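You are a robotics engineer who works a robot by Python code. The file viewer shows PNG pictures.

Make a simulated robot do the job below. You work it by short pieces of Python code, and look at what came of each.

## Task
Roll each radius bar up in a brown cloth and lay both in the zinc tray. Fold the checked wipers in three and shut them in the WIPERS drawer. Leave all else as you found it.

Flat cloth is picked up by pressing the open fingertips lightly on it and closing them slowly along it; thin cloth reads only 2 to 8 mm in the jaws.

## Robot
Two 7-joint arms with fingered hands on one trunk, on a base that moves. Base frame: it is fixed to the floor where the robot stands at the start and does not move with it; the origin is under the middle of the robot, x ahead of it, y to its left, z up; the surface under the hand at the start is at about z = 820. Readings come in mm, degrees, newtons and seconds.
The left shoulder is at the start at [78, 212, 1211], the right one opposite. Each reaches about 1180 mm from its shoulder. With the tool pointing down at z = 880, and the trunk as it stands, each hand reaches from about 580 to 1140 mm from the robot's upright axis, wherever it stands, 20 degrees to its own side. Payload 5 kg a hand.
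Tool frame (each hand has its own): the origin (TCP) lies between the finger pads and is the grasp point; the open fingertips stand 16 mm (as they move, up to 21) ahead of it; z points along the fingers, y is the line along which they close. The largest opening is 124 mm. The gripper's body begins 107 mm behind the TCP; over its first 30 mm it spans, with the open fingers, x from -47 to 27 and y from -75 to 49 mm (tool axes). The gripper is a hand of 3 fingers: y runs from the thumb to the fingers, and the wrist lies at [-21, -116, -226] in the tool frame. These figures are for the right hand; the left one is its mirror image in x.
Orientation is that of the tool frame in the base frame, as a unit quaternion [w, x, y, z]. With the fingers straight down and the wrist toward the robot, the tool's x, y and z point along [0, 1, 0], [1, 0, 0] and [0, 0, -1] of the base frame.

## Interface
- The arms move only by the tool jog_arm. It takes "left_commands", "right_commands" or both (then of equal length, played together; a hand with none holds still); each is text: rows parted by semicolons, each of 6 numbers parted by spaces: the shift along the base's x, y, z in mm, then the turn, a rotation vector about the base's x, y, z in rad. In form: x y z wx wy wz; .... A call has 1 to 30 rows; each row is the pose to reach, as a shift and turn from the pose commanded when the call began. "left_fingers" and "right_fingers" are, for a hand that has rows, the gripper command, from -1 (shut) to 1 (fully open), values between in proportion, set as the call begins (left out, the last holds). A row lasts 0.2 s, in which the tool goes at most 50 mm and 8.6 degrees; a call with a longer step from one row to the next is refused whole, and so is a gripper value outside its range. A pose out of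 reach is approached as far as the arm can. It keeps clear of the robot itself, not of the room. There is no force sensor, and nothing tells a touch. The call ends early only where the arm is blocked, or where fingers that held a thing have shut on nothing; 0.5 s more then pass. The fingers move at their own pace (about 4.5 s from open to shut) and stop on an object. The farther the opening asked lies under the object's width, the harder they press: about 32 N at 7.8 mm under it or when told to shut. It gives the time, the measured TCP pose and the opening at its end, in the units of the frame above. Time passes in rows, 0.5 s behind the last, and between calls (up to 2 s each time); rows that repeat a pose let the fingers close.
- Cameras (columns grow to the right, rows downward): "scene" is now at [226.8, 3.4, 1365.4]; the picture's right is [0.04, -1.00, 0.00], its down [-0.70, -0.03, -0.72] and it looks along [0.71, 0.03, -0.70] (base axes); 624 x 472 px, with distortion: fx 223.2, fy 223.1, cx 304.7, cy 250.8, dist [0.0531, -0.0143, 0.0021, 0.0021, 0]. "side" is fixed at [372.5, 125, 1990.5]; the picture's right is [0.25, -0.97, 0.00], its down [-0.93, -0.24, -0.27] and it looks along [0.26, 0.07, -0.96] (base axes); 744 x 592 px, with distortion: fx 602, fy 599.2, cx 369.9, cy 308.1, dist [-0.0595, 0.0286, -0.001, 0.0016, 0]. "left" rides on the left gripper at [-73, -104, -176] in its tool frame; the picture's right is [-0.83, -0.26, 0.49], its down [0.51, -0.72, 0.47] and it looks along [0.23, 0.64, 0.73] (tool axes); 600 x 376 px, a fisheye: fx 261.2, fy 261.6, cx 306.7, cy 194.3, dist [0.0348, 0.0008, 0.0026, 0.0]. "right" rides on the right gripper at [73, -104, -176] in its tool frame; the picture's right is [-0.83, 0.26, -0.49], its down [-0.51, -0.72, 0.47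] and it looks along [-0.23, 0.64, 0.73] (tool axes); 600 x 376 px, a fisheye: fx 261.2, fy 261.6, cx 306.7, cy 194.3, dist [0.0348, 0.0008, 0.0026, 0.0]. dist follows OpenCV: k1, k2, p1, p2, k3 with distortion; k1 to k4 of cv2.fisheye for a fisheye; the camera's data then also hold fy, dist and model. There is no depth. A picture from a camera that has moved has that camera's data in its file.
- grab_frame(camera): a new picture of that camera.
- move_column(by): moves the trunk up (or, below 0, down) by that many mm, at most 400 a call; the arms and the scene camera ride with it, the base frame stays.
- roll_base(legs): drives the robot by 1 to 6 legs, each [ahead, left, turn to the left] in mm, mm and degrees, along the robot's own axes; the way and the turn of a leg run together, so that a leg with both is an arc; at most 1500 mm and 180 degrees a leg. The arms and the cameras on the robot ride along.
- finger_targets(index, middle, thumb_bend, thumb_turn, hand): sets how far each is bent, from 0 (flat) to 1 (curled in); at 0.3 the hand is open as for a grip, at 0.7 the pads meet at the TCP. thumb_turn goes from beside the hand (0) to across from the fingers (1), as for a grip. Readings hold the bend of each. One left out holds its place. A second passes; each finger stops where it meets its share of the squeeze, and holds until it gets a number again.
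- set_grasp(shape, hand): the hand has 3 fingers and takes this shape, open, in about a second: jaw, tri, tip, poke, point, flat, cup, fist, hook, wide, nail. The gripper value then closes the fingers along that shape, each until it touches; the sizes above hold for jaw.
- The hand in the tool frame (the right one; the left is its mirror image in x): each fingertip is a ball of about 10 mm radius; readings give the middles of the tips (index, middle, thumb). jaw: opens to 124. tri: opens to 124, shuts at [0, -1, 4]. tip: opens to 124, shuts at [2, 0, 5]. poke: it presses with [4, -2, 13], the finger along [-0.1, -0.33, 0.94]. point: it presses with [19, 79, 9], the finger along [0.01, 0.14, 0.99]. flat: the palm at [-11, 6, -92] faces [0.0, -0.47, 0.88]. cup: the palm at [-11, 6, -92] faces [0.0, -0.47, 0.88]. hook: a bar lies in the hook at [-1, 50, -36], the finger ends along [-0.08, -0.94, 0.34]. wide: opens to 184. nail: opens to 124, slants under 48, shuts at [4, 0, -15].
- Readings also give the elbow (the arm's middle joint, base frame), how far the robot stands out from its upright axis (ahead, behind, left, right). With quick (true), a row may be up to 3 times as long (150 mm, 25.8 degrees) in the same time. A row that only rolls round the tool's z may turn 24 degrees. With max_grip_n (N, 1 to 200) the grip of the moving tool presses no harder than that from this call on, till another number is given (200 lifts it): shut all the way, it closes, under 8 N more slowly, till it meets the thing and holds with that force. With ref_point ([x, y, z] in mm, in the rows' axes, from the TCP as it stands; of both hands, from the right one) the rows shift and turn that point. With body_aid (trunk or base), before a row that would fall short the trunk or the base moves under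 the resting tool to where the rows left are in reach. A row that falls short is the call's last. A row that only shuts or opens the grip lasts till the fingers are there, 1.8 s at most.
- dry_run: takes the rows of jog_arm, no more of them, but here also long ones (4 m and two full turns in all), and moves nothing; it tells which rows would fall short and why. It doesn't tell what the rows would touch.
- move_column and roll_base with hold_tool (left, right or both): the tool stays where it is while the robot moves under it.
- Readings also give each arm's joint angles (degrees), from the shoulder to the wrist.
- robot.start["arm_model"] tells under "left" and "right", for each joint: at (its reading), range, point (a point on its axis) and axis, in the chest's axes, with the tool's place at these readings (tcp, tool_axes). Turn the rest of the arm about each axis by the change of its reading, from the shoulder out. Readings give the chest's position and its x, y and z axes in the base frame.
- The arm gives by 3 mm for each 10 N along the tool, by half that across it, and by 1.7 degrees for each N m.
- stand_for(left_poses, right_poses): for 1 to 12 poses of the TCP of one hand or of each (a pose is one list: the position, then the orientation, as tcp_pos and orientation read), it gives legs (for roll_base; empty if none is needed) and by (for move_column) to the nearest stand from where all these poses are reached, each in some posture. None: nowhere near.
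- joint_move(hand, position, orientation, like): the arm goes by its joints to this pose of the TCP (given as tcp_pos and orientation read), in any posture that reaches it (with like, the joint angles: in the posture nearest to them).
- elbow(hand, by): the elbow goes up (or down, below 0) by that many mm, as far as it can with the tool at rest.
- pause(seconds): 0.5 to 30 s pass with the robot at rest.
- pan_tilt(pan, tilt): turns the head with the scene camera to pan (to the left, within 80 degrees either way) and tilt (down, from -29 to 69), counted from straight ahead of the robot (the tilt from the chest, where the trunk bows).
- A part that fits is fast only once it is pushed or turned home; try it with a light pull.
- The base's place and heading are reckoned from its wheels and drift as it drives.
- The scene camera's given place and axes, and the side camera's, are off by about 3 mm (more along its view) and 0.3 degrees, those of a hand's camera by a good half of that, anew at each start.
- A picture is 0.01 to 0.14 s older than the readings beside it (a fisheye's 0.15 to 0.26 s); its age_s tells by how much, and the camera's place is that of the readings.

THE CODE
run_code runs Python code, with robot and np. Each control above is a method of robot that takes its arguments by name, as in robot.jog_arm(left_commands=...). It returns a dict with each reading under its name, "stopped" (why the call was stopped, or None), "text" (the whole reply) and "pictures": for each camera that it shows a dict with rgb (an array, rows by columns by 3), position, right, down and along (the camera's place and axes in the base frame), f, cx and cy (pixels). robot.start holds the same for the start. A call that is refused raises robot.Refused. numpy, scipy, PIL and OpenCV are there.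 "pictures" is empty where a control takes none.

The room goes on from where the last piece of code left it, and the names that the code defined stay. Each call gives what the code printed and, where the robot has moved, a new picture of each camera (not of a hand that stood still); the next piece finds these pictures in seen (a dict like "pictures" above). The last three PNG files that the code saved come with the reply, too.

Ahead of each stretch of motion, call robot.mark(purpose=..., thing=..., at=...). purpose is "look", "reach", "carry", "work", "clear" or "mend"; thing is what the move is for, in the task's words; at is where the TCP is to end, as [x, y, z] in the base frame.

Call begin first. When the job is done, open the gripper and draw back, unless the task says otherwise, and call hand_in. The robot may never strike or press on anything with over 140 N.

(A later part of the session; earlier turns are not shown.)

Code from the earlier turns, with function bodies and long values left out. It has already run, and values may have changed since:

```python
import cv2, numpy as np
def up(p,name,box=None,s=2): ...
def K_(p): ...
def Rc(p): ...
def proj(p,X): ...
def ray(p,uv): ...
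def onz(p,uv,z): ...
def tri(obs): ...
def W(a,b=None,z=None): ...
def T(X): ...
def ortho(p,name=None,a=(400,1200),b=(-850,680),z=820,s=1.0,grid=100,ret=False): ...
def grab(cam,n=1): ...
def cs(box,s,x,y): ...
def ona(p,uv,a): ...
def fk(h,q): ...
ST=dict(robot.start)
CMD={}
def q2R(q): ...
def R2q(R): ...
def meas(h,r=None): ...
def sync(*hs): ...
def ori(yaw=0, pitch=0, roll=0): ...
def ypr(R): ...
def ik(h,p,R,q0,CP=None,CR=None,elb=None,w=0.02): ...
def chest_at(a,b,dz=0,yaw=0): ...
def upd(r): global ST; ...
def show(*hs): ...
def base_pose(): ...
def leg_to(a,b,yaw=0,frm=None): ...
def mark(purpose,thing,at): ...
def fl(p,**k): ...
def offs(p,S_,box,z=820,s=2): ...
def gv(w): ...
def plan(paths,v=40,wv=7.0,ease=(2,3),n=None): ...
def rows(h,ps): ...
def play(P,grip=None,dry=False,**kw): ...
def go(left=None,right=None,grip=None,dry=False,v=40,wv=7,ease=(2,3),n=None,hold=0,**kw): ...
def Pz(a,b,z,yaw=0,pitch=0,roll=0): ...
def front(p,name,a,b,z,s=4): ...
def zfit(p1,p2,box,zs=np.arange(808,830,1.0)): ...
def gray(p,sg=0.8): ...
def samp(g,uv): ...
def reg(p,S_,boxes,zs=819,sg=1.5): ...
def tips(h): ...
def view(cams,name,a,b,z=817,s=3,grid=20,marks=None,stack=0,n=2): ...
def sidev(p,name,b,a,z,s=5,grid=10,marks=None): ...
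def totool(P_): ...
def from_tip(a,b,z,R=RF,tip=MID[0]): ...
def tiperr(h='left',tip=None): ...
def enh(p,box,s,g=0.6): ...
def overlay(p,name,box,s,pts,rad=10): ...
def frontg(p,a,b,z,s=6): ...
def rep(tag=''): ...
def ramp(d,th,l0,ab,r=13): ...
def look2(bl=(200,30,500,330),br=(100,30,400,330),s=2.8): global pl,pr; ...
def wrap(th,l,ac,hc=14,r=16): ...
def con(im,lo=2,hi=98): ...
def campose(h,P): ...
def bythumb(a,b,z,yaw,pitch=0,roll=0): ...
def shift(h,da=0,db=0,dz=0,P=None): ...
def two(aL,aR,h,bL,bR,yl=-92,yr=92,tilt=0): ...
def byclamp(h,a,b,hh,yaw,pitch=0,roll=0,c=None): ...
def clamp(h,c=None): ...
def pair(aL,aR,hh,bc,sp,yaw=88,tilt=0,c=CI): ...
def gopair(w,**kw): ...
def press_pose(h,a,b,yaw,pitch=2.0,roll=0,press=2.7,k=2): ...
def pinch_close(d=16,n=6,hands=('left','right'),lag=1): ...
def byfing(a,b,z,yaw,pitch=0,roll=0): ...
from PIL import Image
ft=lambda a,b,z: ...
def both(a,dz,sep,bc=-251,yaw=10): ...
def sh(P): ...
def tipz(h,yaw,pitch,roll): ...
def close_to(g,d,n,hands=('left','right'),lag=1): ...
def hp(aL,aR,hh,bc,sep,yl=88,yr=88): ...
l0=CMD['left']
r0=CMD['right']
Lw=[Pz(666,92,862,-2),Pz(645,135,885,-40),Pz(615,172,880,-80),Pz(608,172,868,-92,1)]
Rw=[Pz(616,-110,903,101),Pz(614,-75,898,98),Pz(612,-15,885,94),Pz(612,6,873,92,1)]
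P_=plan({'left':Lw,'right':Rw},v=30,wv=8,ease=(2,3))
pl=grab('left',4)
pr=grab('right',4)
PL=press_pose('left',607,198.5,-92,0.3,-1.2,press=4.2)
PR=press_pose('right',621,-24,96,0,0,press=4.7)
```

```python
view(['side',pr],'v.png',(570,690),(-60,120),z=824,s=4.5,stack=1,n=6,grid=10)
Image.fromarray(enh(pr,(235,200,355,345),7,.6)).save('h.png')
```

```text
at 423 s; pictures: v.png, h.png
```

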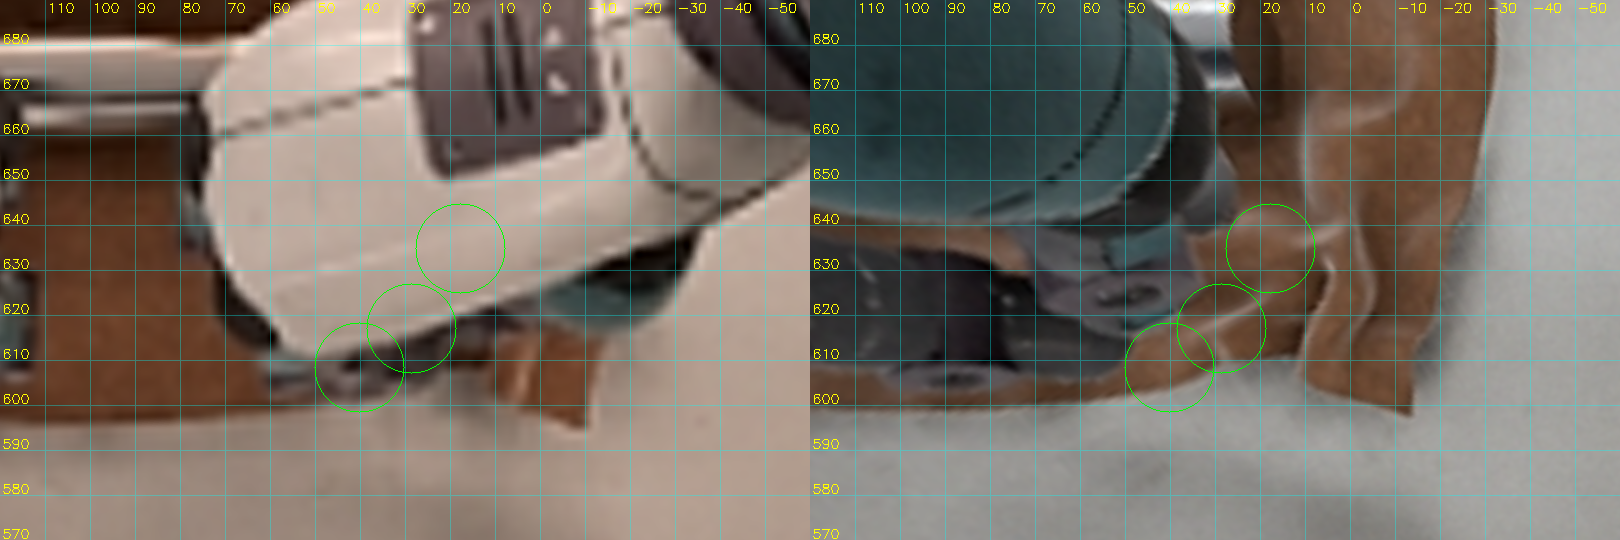

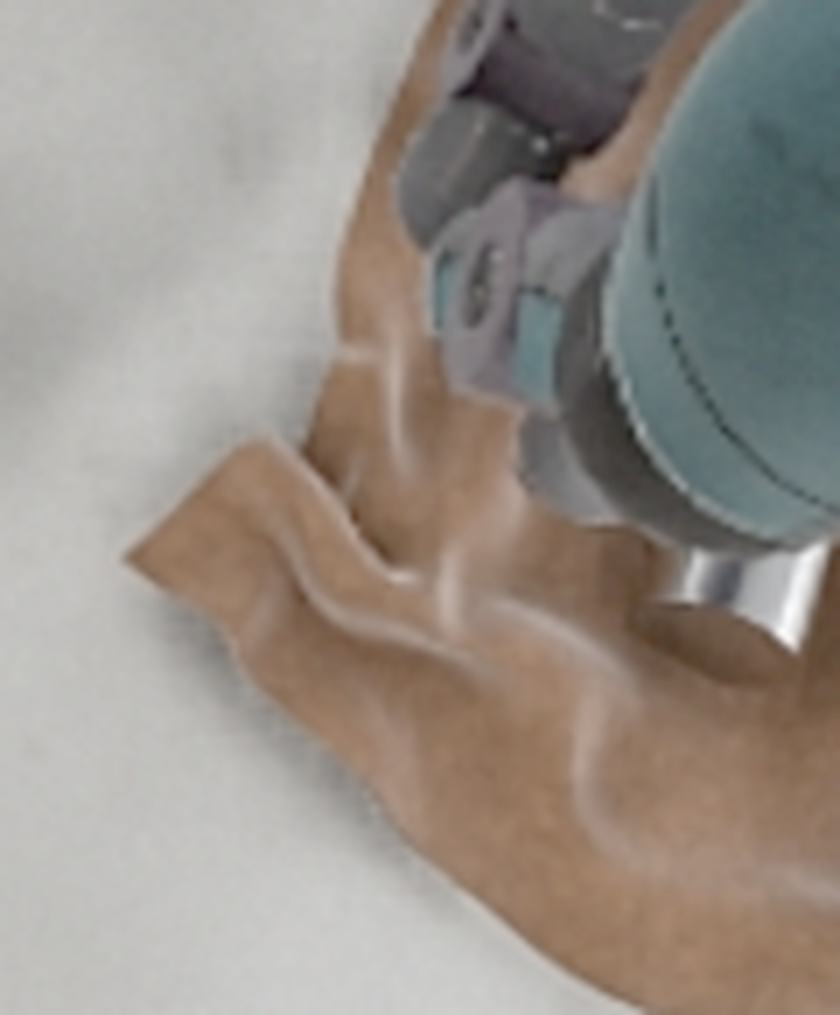

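```python
mark('mend','second brown cloth, near right corner',W(622,15,834))
r=go(right=[Pz(620,15,858,91,1.2),Pz(622,13.5,850,90,1.2)],grip={'right':36},n=6)
print(ST['right_fingertips'],tipz('right',90,1.2,0))
PR=press_pose('right',622,-15,90,1.2,0,press=4.6)
r=go(right=[PR],n=3,ease=(0,2)); print(T(tips('right')))
r=close_to(17,7,3,hands=('right',))
show('right'); print(T(tips('right')))
pr=grab('right',4); Image.fromarray(enh(pr,(235,180,355,325),7,.6)).save('h.png')
```

```text
[[8.5, 27.3, 4.5], [-16.0, 27.7, 4.4], [-0.6, -29.1, 3.8]] [-3.9 -3.8 -4.4]
[[613.1  40.7 831.7]
 [637.6  41.2 831.8]
 [622.  -16.1 832.8]]
right T [621.1  21.  835. ] ypr [90.1  0.9  0.1] err [0.4 0.5 2.1] w 9.9 bend [0.7, 0.69, 0.66, 1.0] q [ 50.  32. -43.  92.  76. -76. -55.] elb [ 276. -342. 1016.]
[[612.6  31.  831.3]
 [637.3  33.1 831.4]
 [620.5   8.  832.6]]
at 428 s; pictures: scene, right, side, h.png
```

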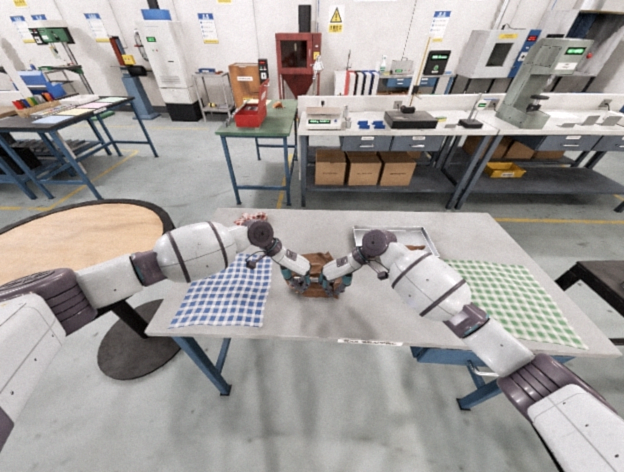

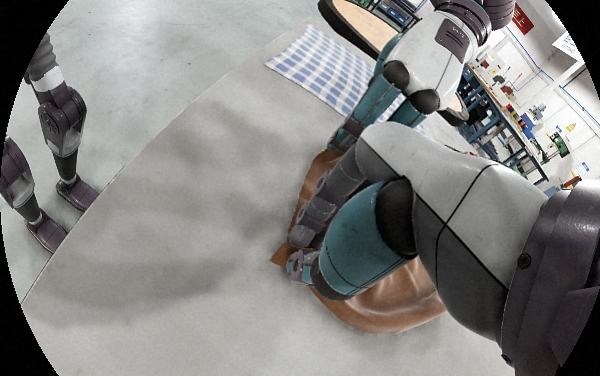

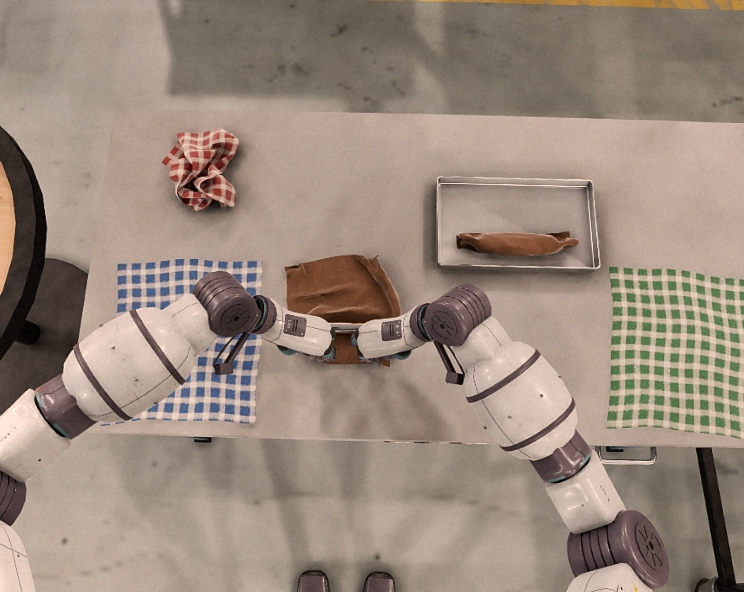

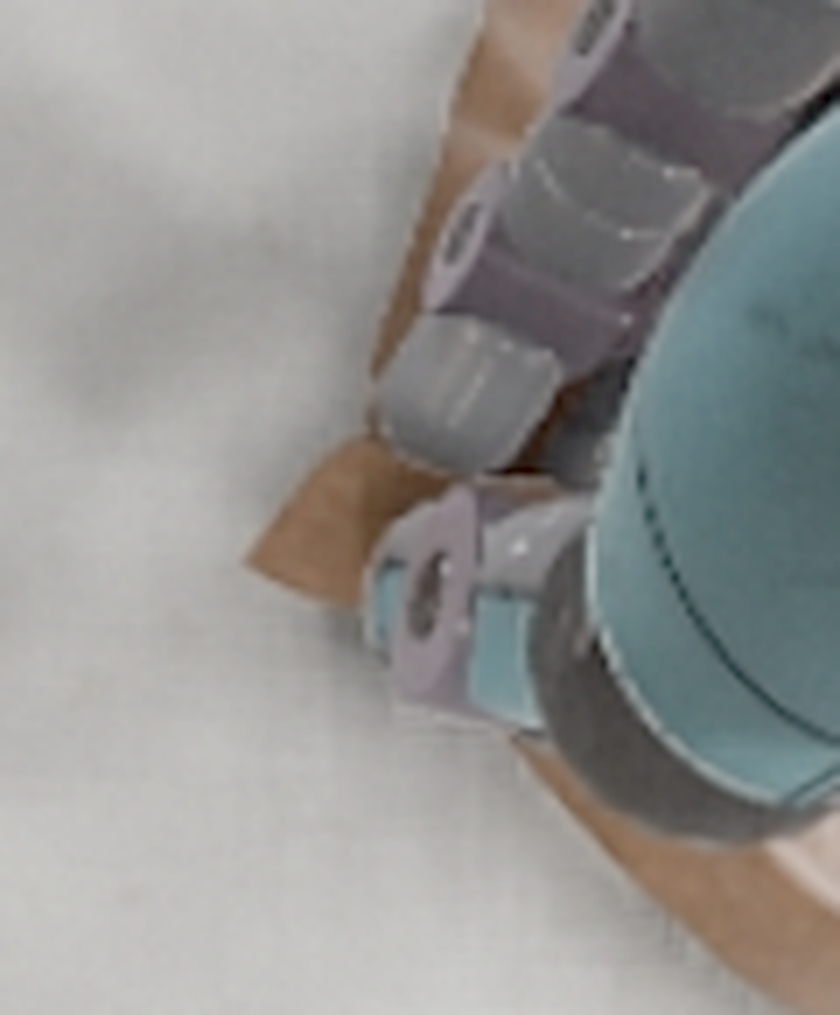

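```python
r=play({'right':[CMD['right']]*3},{'right':0})
print(T(tips('right')))
r=go(right=[shift('right',3,0,27)],v=10,ease=(1,1))
print(T(tips('left')),T(tips('right')))
look2((250,130,430,330),(170,130,350,330),4.5)
up(grab('scene',6),'c.png',(270,240,365,315),9)
```

```text
[[613.9  27.  831.4]
 [635.7  25.  833.1]
 [620.9  11.7 832.6]]
[[604.2 137.7 849.4]
 [629.4 160.  852.8]
 [612.8 152.6 854.6]] [[616.1  26.3 854.9]
 [641.5  23.  858. ]
 [623.8  12.2 858.3]]
at 434 s; pictures: scene, right, side, h.png, c.png
```

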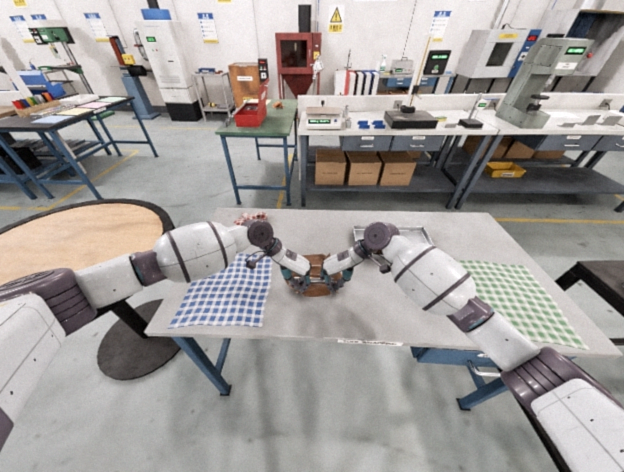

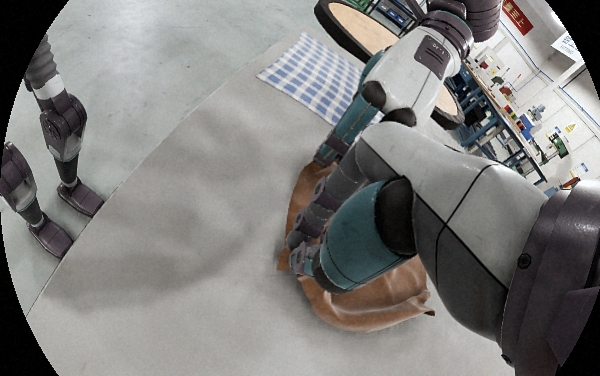

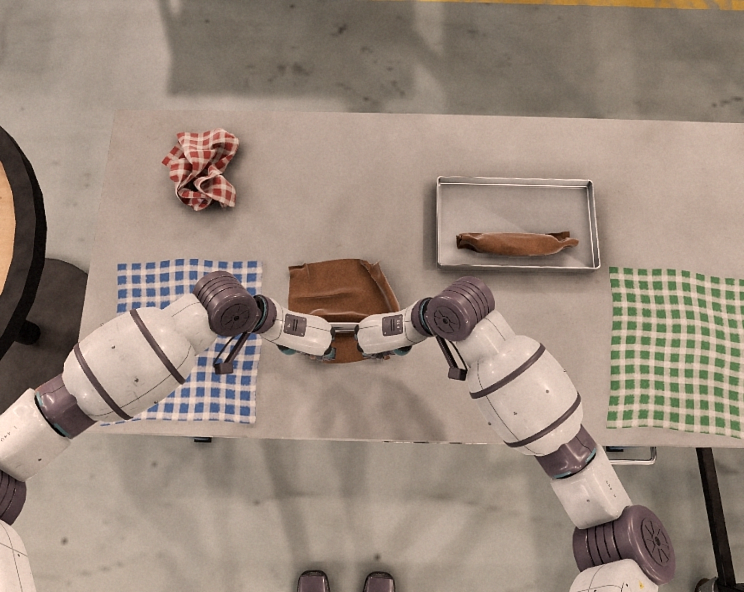

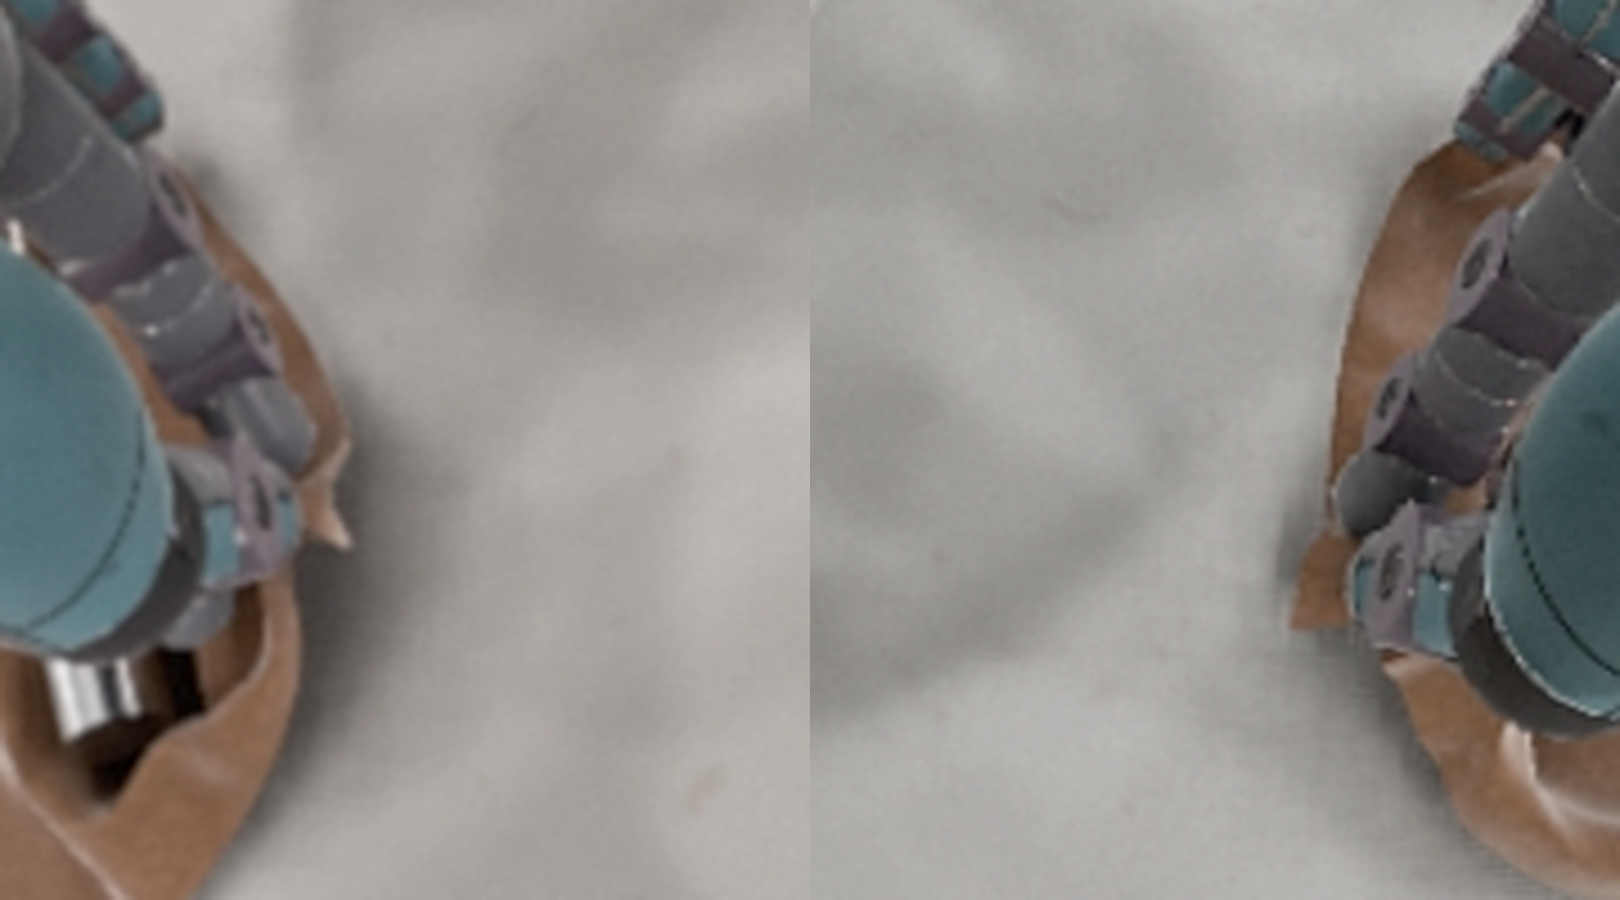

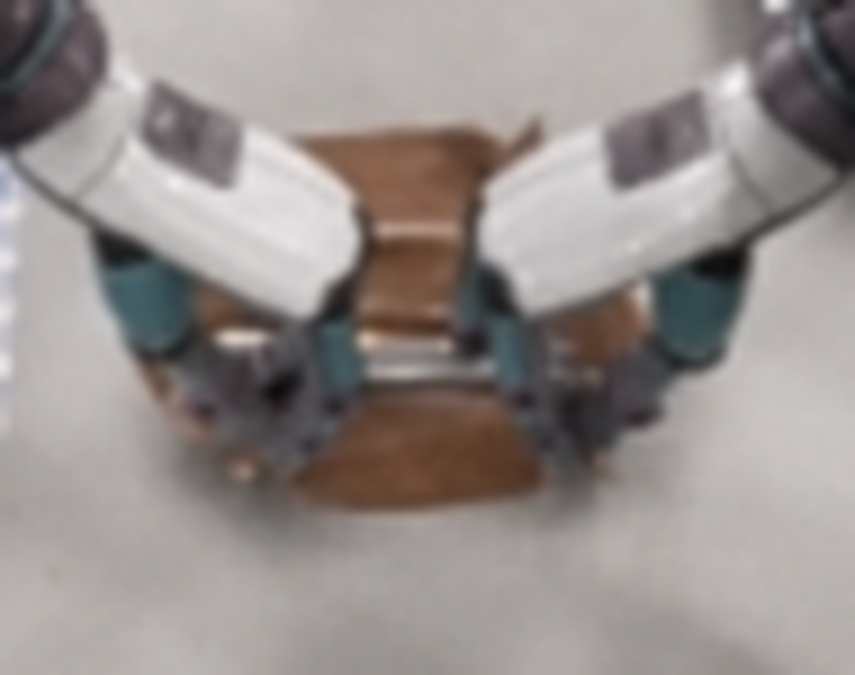

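```python
def cpt(h,i=0):
    t=np.array(ST[h+'_fingertips']); return (t[i]+t[2])/2
CC={h:cpt(h) for h in ('left','right')}; print(CC)
def fp(dl,hl,dr,hr,yl,yr,bl=149,br=17,al=665,ar=671): return byclamp('left',al+dl,bl,hl,-yl,0,0,CC['left']),byclamp('right',ar+dr,br,hr,yr,0,0,CC['right'])
wp=[fp(-32,54,-30,48,82,80,147,18),fp(0,55,-2,47,64,62),fp(24,42,18,38,48,47),fp(36,20,28,22,38,38)]
gopair(wp,dry=True)
mark('work','roll second radius bar up in brown cloth',wp[-1][0][0])
r=gopair(wp,v=12,wv=5,ease=(2,2))
print(T(tips('left')),T(tips('right')))
look2((220,110,450,340),(150,110,380,340),3.7)
up(grab('scene',6),'c.png',(270,235,365,310),9)
```

```text
{'left': array([-4.2, 10.2,  2.2]), 'right': array([ 4.3, -1.6,  3.5])}
DRY 11 every row is in reach
left fingertips at the last pose, as now bent (base frame): [[655.0, 297.0, 835.0], [644.0, 329.0, 839.0], [645.0, 311.0, 839.0]]
right fingertips at the last pose, as now bent (base frame): [[679.0, 183.0, 842.0], [697.0, 164.0, 845.0], [677.0, 167.0, 845.0]]
[[704.7 142.1 834.3]
 [701.4 175.4 838. ]
 [699.3 157.7 839. ]] [[703.2  24.9 846.4]
 [715.5   4.1 847.8]
 [696.8  10.3 850.1]]
at 439 s; pictures: scene, right, left, side, h.png, c.png
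```

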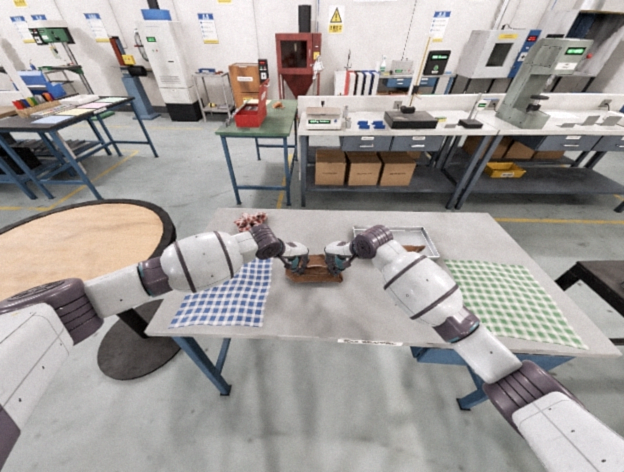

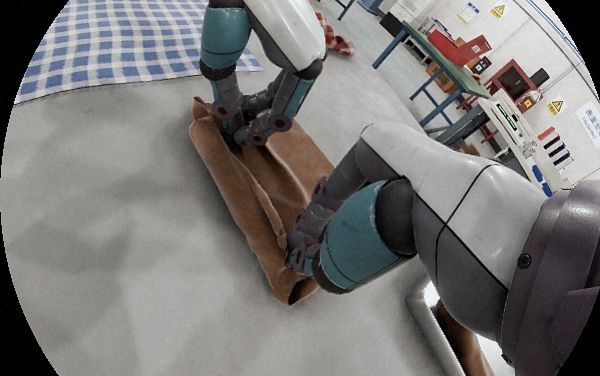

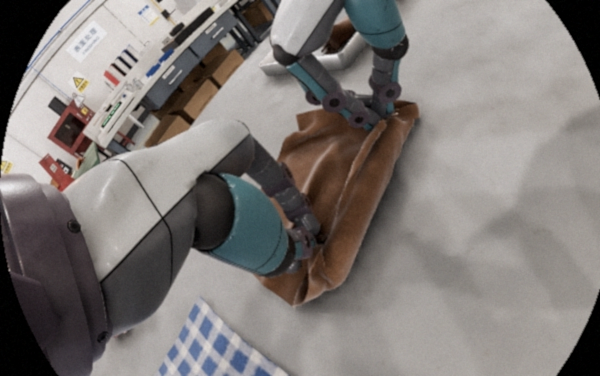

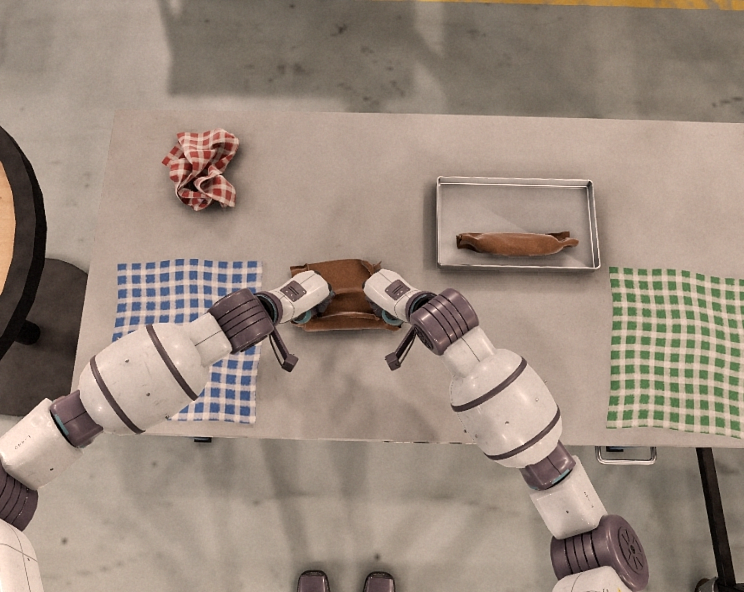

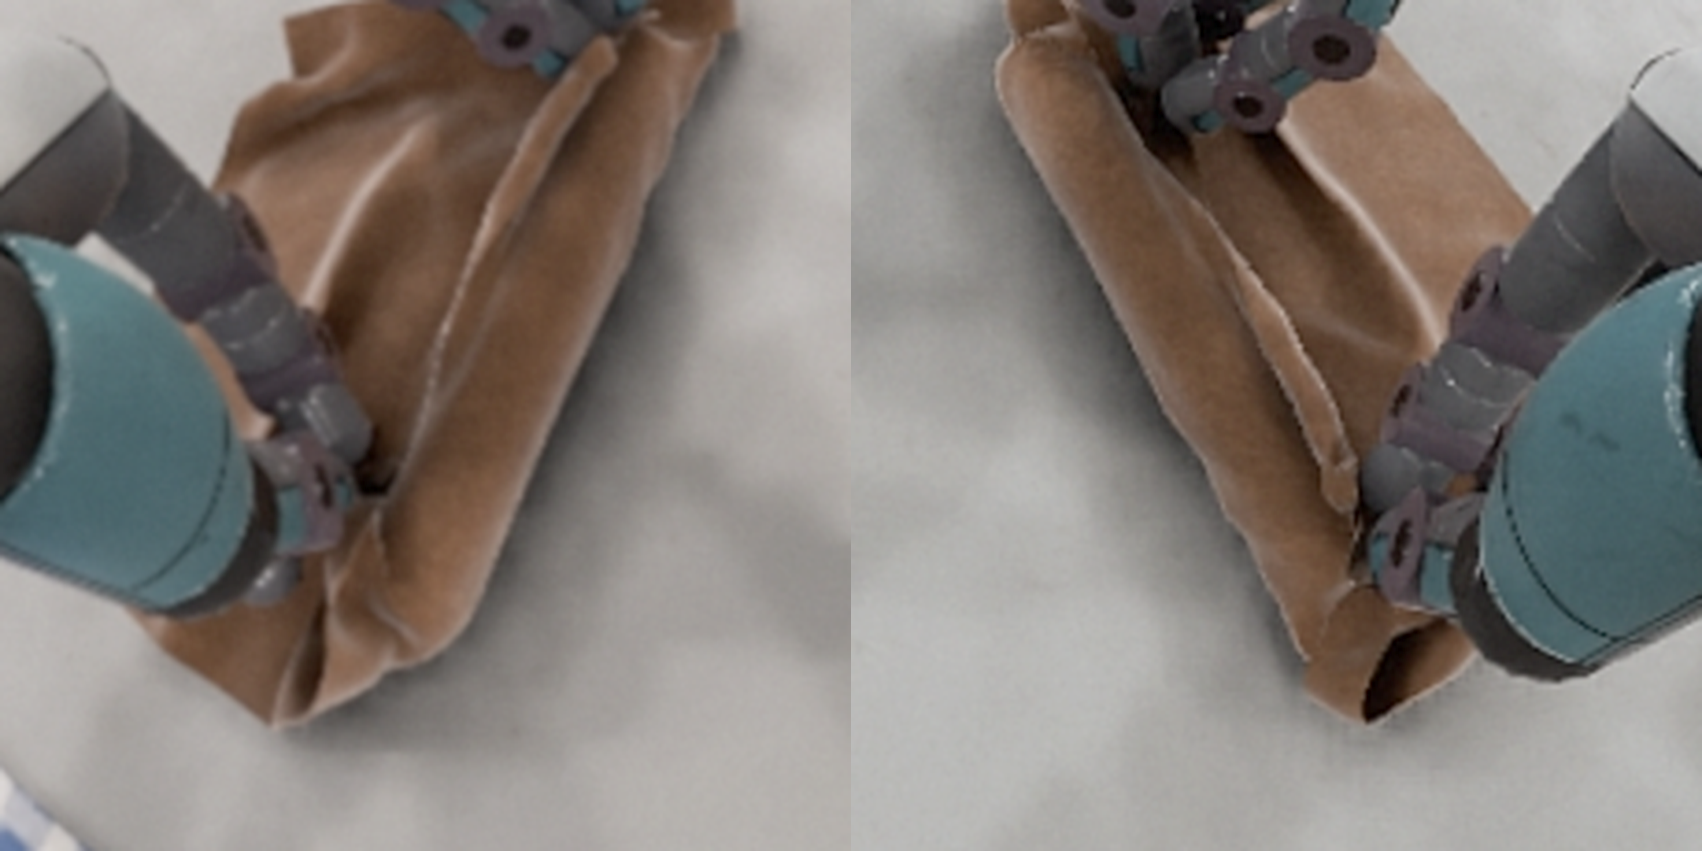

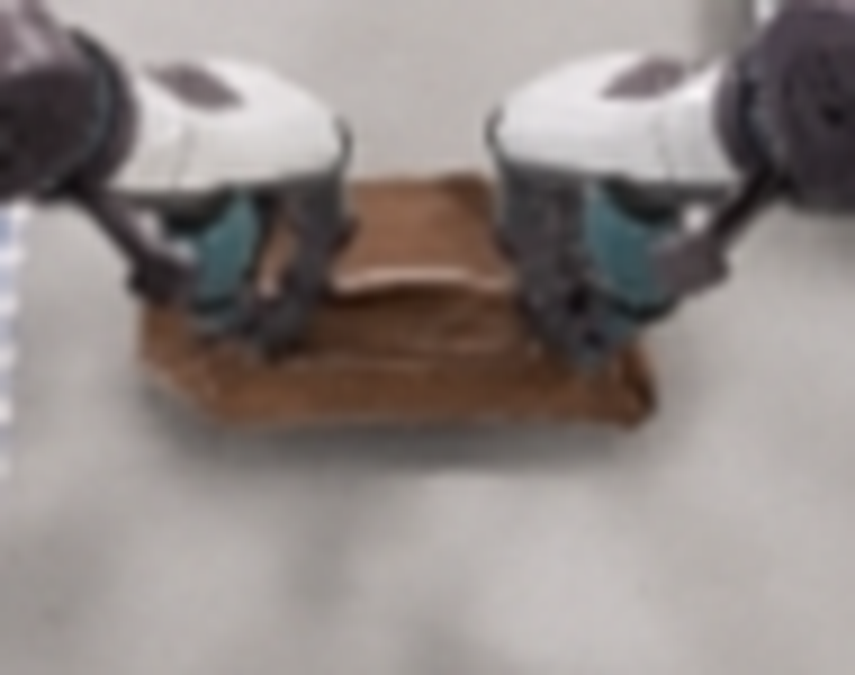

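```python
view(['side',pl,pr],'v0.png',(640,760),(-40,240),z=832,s=3.2,n=4)
wp=[fp(52,16,44,16,36,36,150,16)]
r=gopair(wp,v=8,wv=5,ease=(1,1))
print(T(tips('left')),T(tips('right')))
look2((220,110,450,340),(150,110,380,340),3.7)
view(['side',pl,pr],'v.png',(640,760),(-40,240),z=832,s=3.2,n=4)
```

```text
[[720.4 142.7 832. ]
 [716.5 176.7 834.4]
 [715.  159.  835.4]] [[718.5  24.2 837.3]
 [730.8   3.7 839.8]
 [711.7   9.7 841. ]]
at 441 s; pictures: scene, right, left, side, v0.png, h.png, v.png
```

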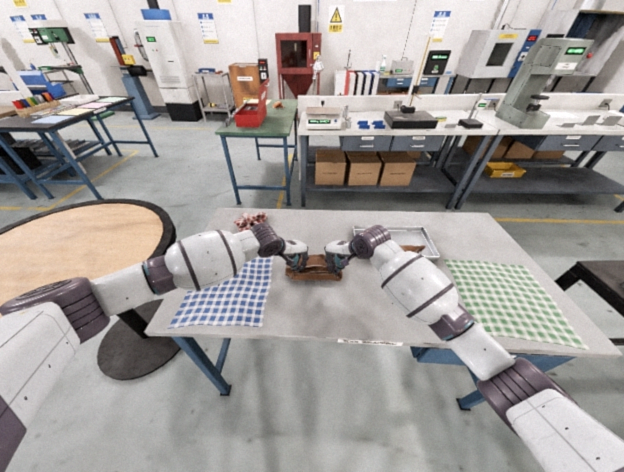

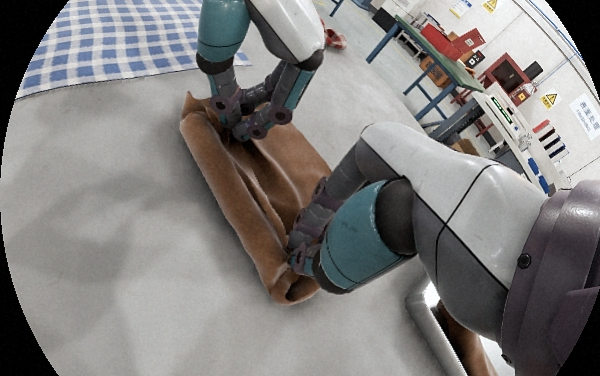

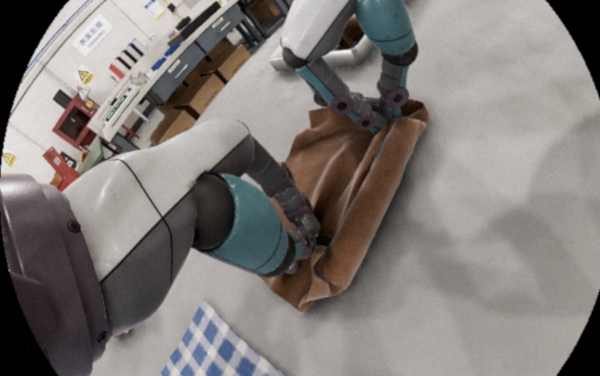

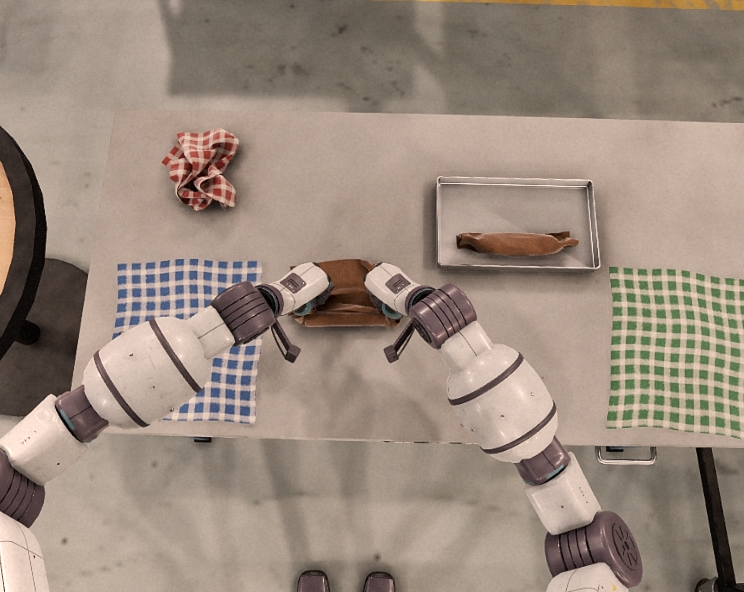

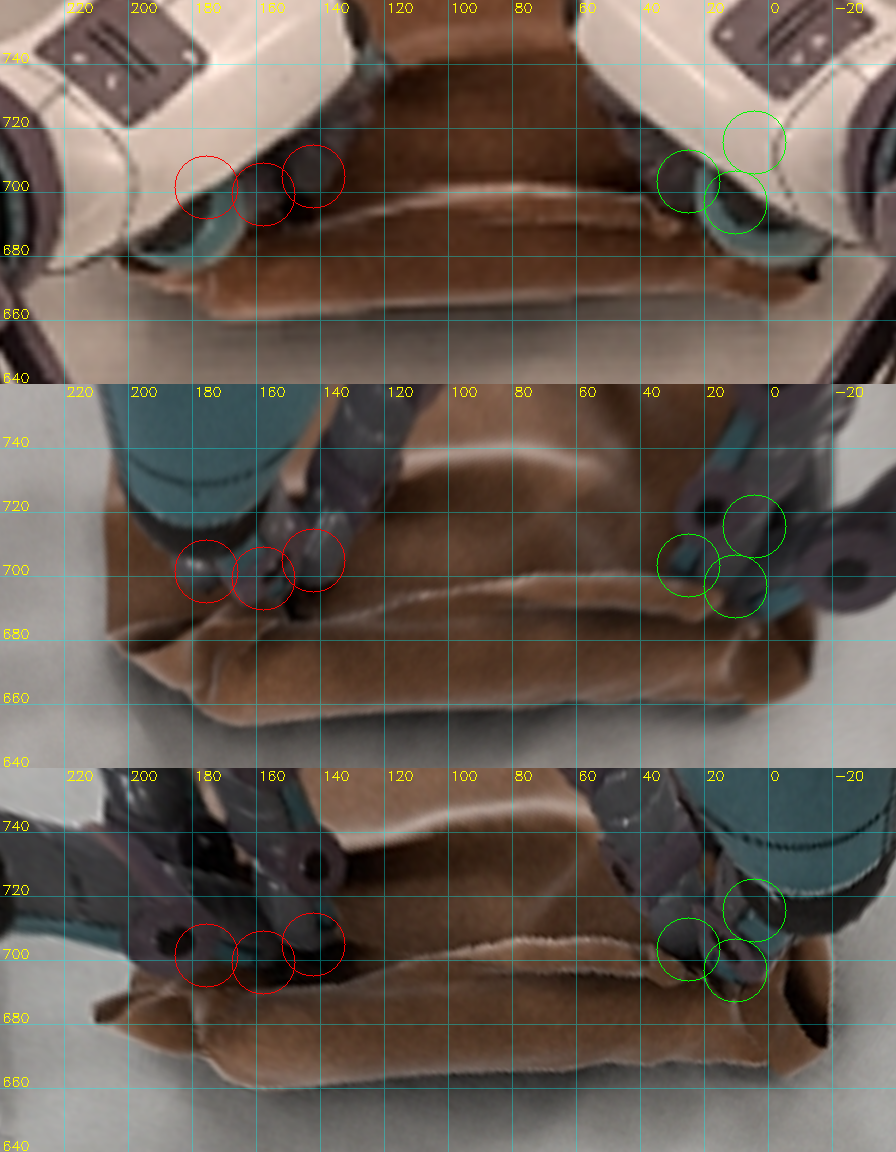

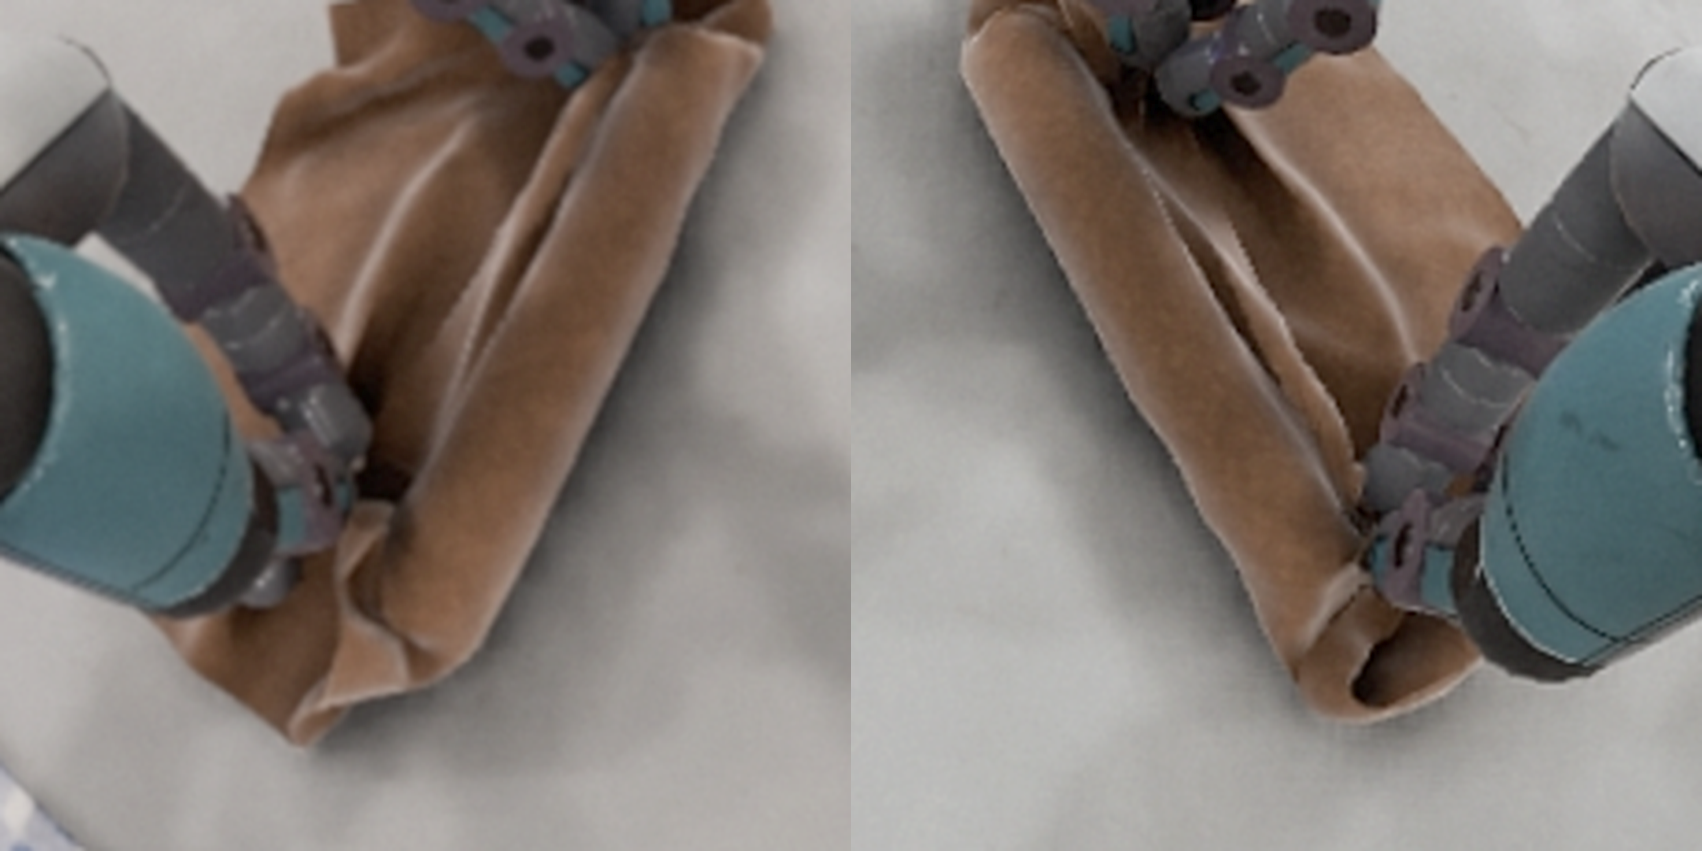

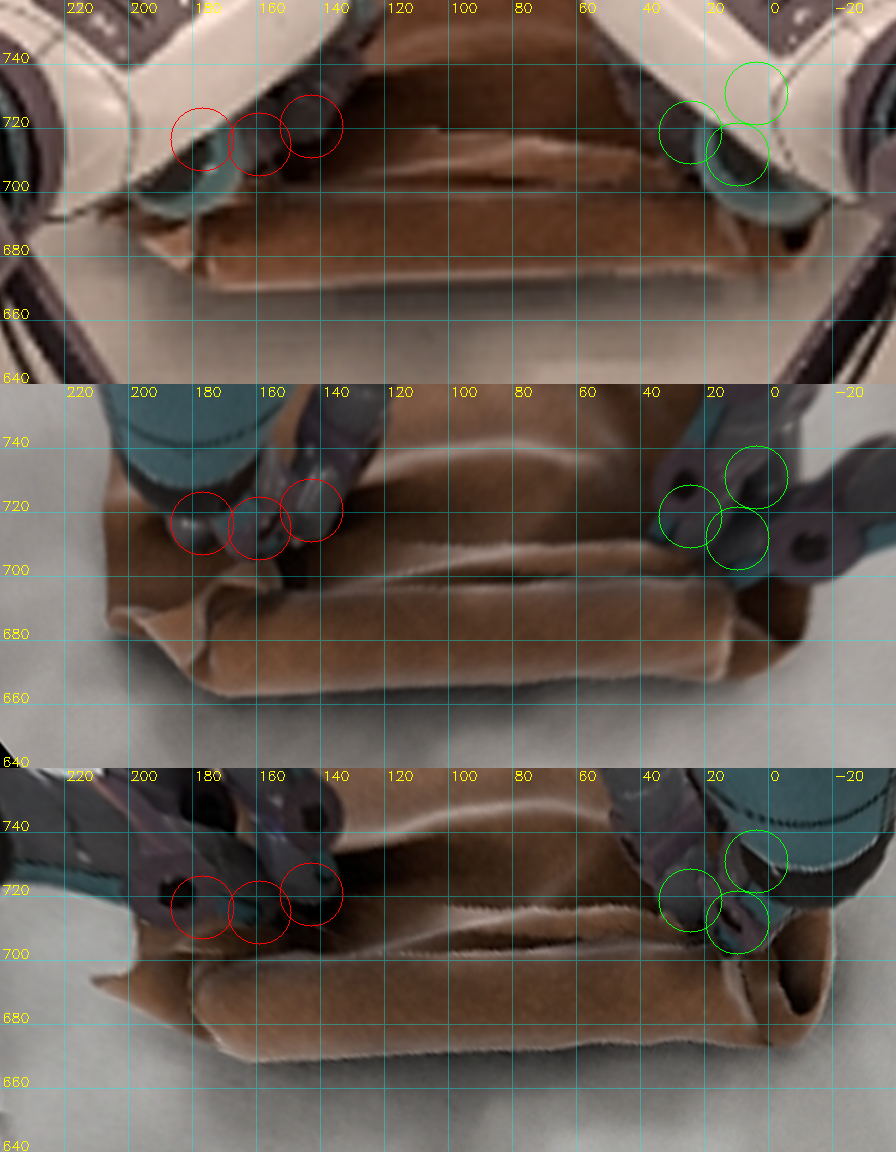

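```python
mark('clear','second brown cloth',W(800,175,885))
P_={}
for h in ('left','right'):
    p,R=CMD[h]; y=R[:,1].copy(); P_[h]=[(p+y*min(1,(i+1)/5)*(8 if h=='left' else 11)+W(2,0,0)*min(1,(i+1)/5),R) for i in range(7)]
r=play(P_,{'left':32,'right':32})
Lw=[shift('left',3,3,30),Pz(750,175,895,-60),Pz(790,185,900,-86)]
Rw=[shift('right',3,-3,30),Pz(755,0,900,60),Pz(795,5,905,86)]
r=go(left=Lw,right=Rw,v=24,wv=7,ease=(2,3))
pl=grab('left',4); pr=grab('right',4)
view([pl,pr],'v.png',(640,860),(-60,260),z=824,s=2.7,stack=1)
look2((230,80,500,340),(100,80,370,340),3.2)
```

```text
at 445 s; pictures: scene, right, left, side, v.png, h.png
```

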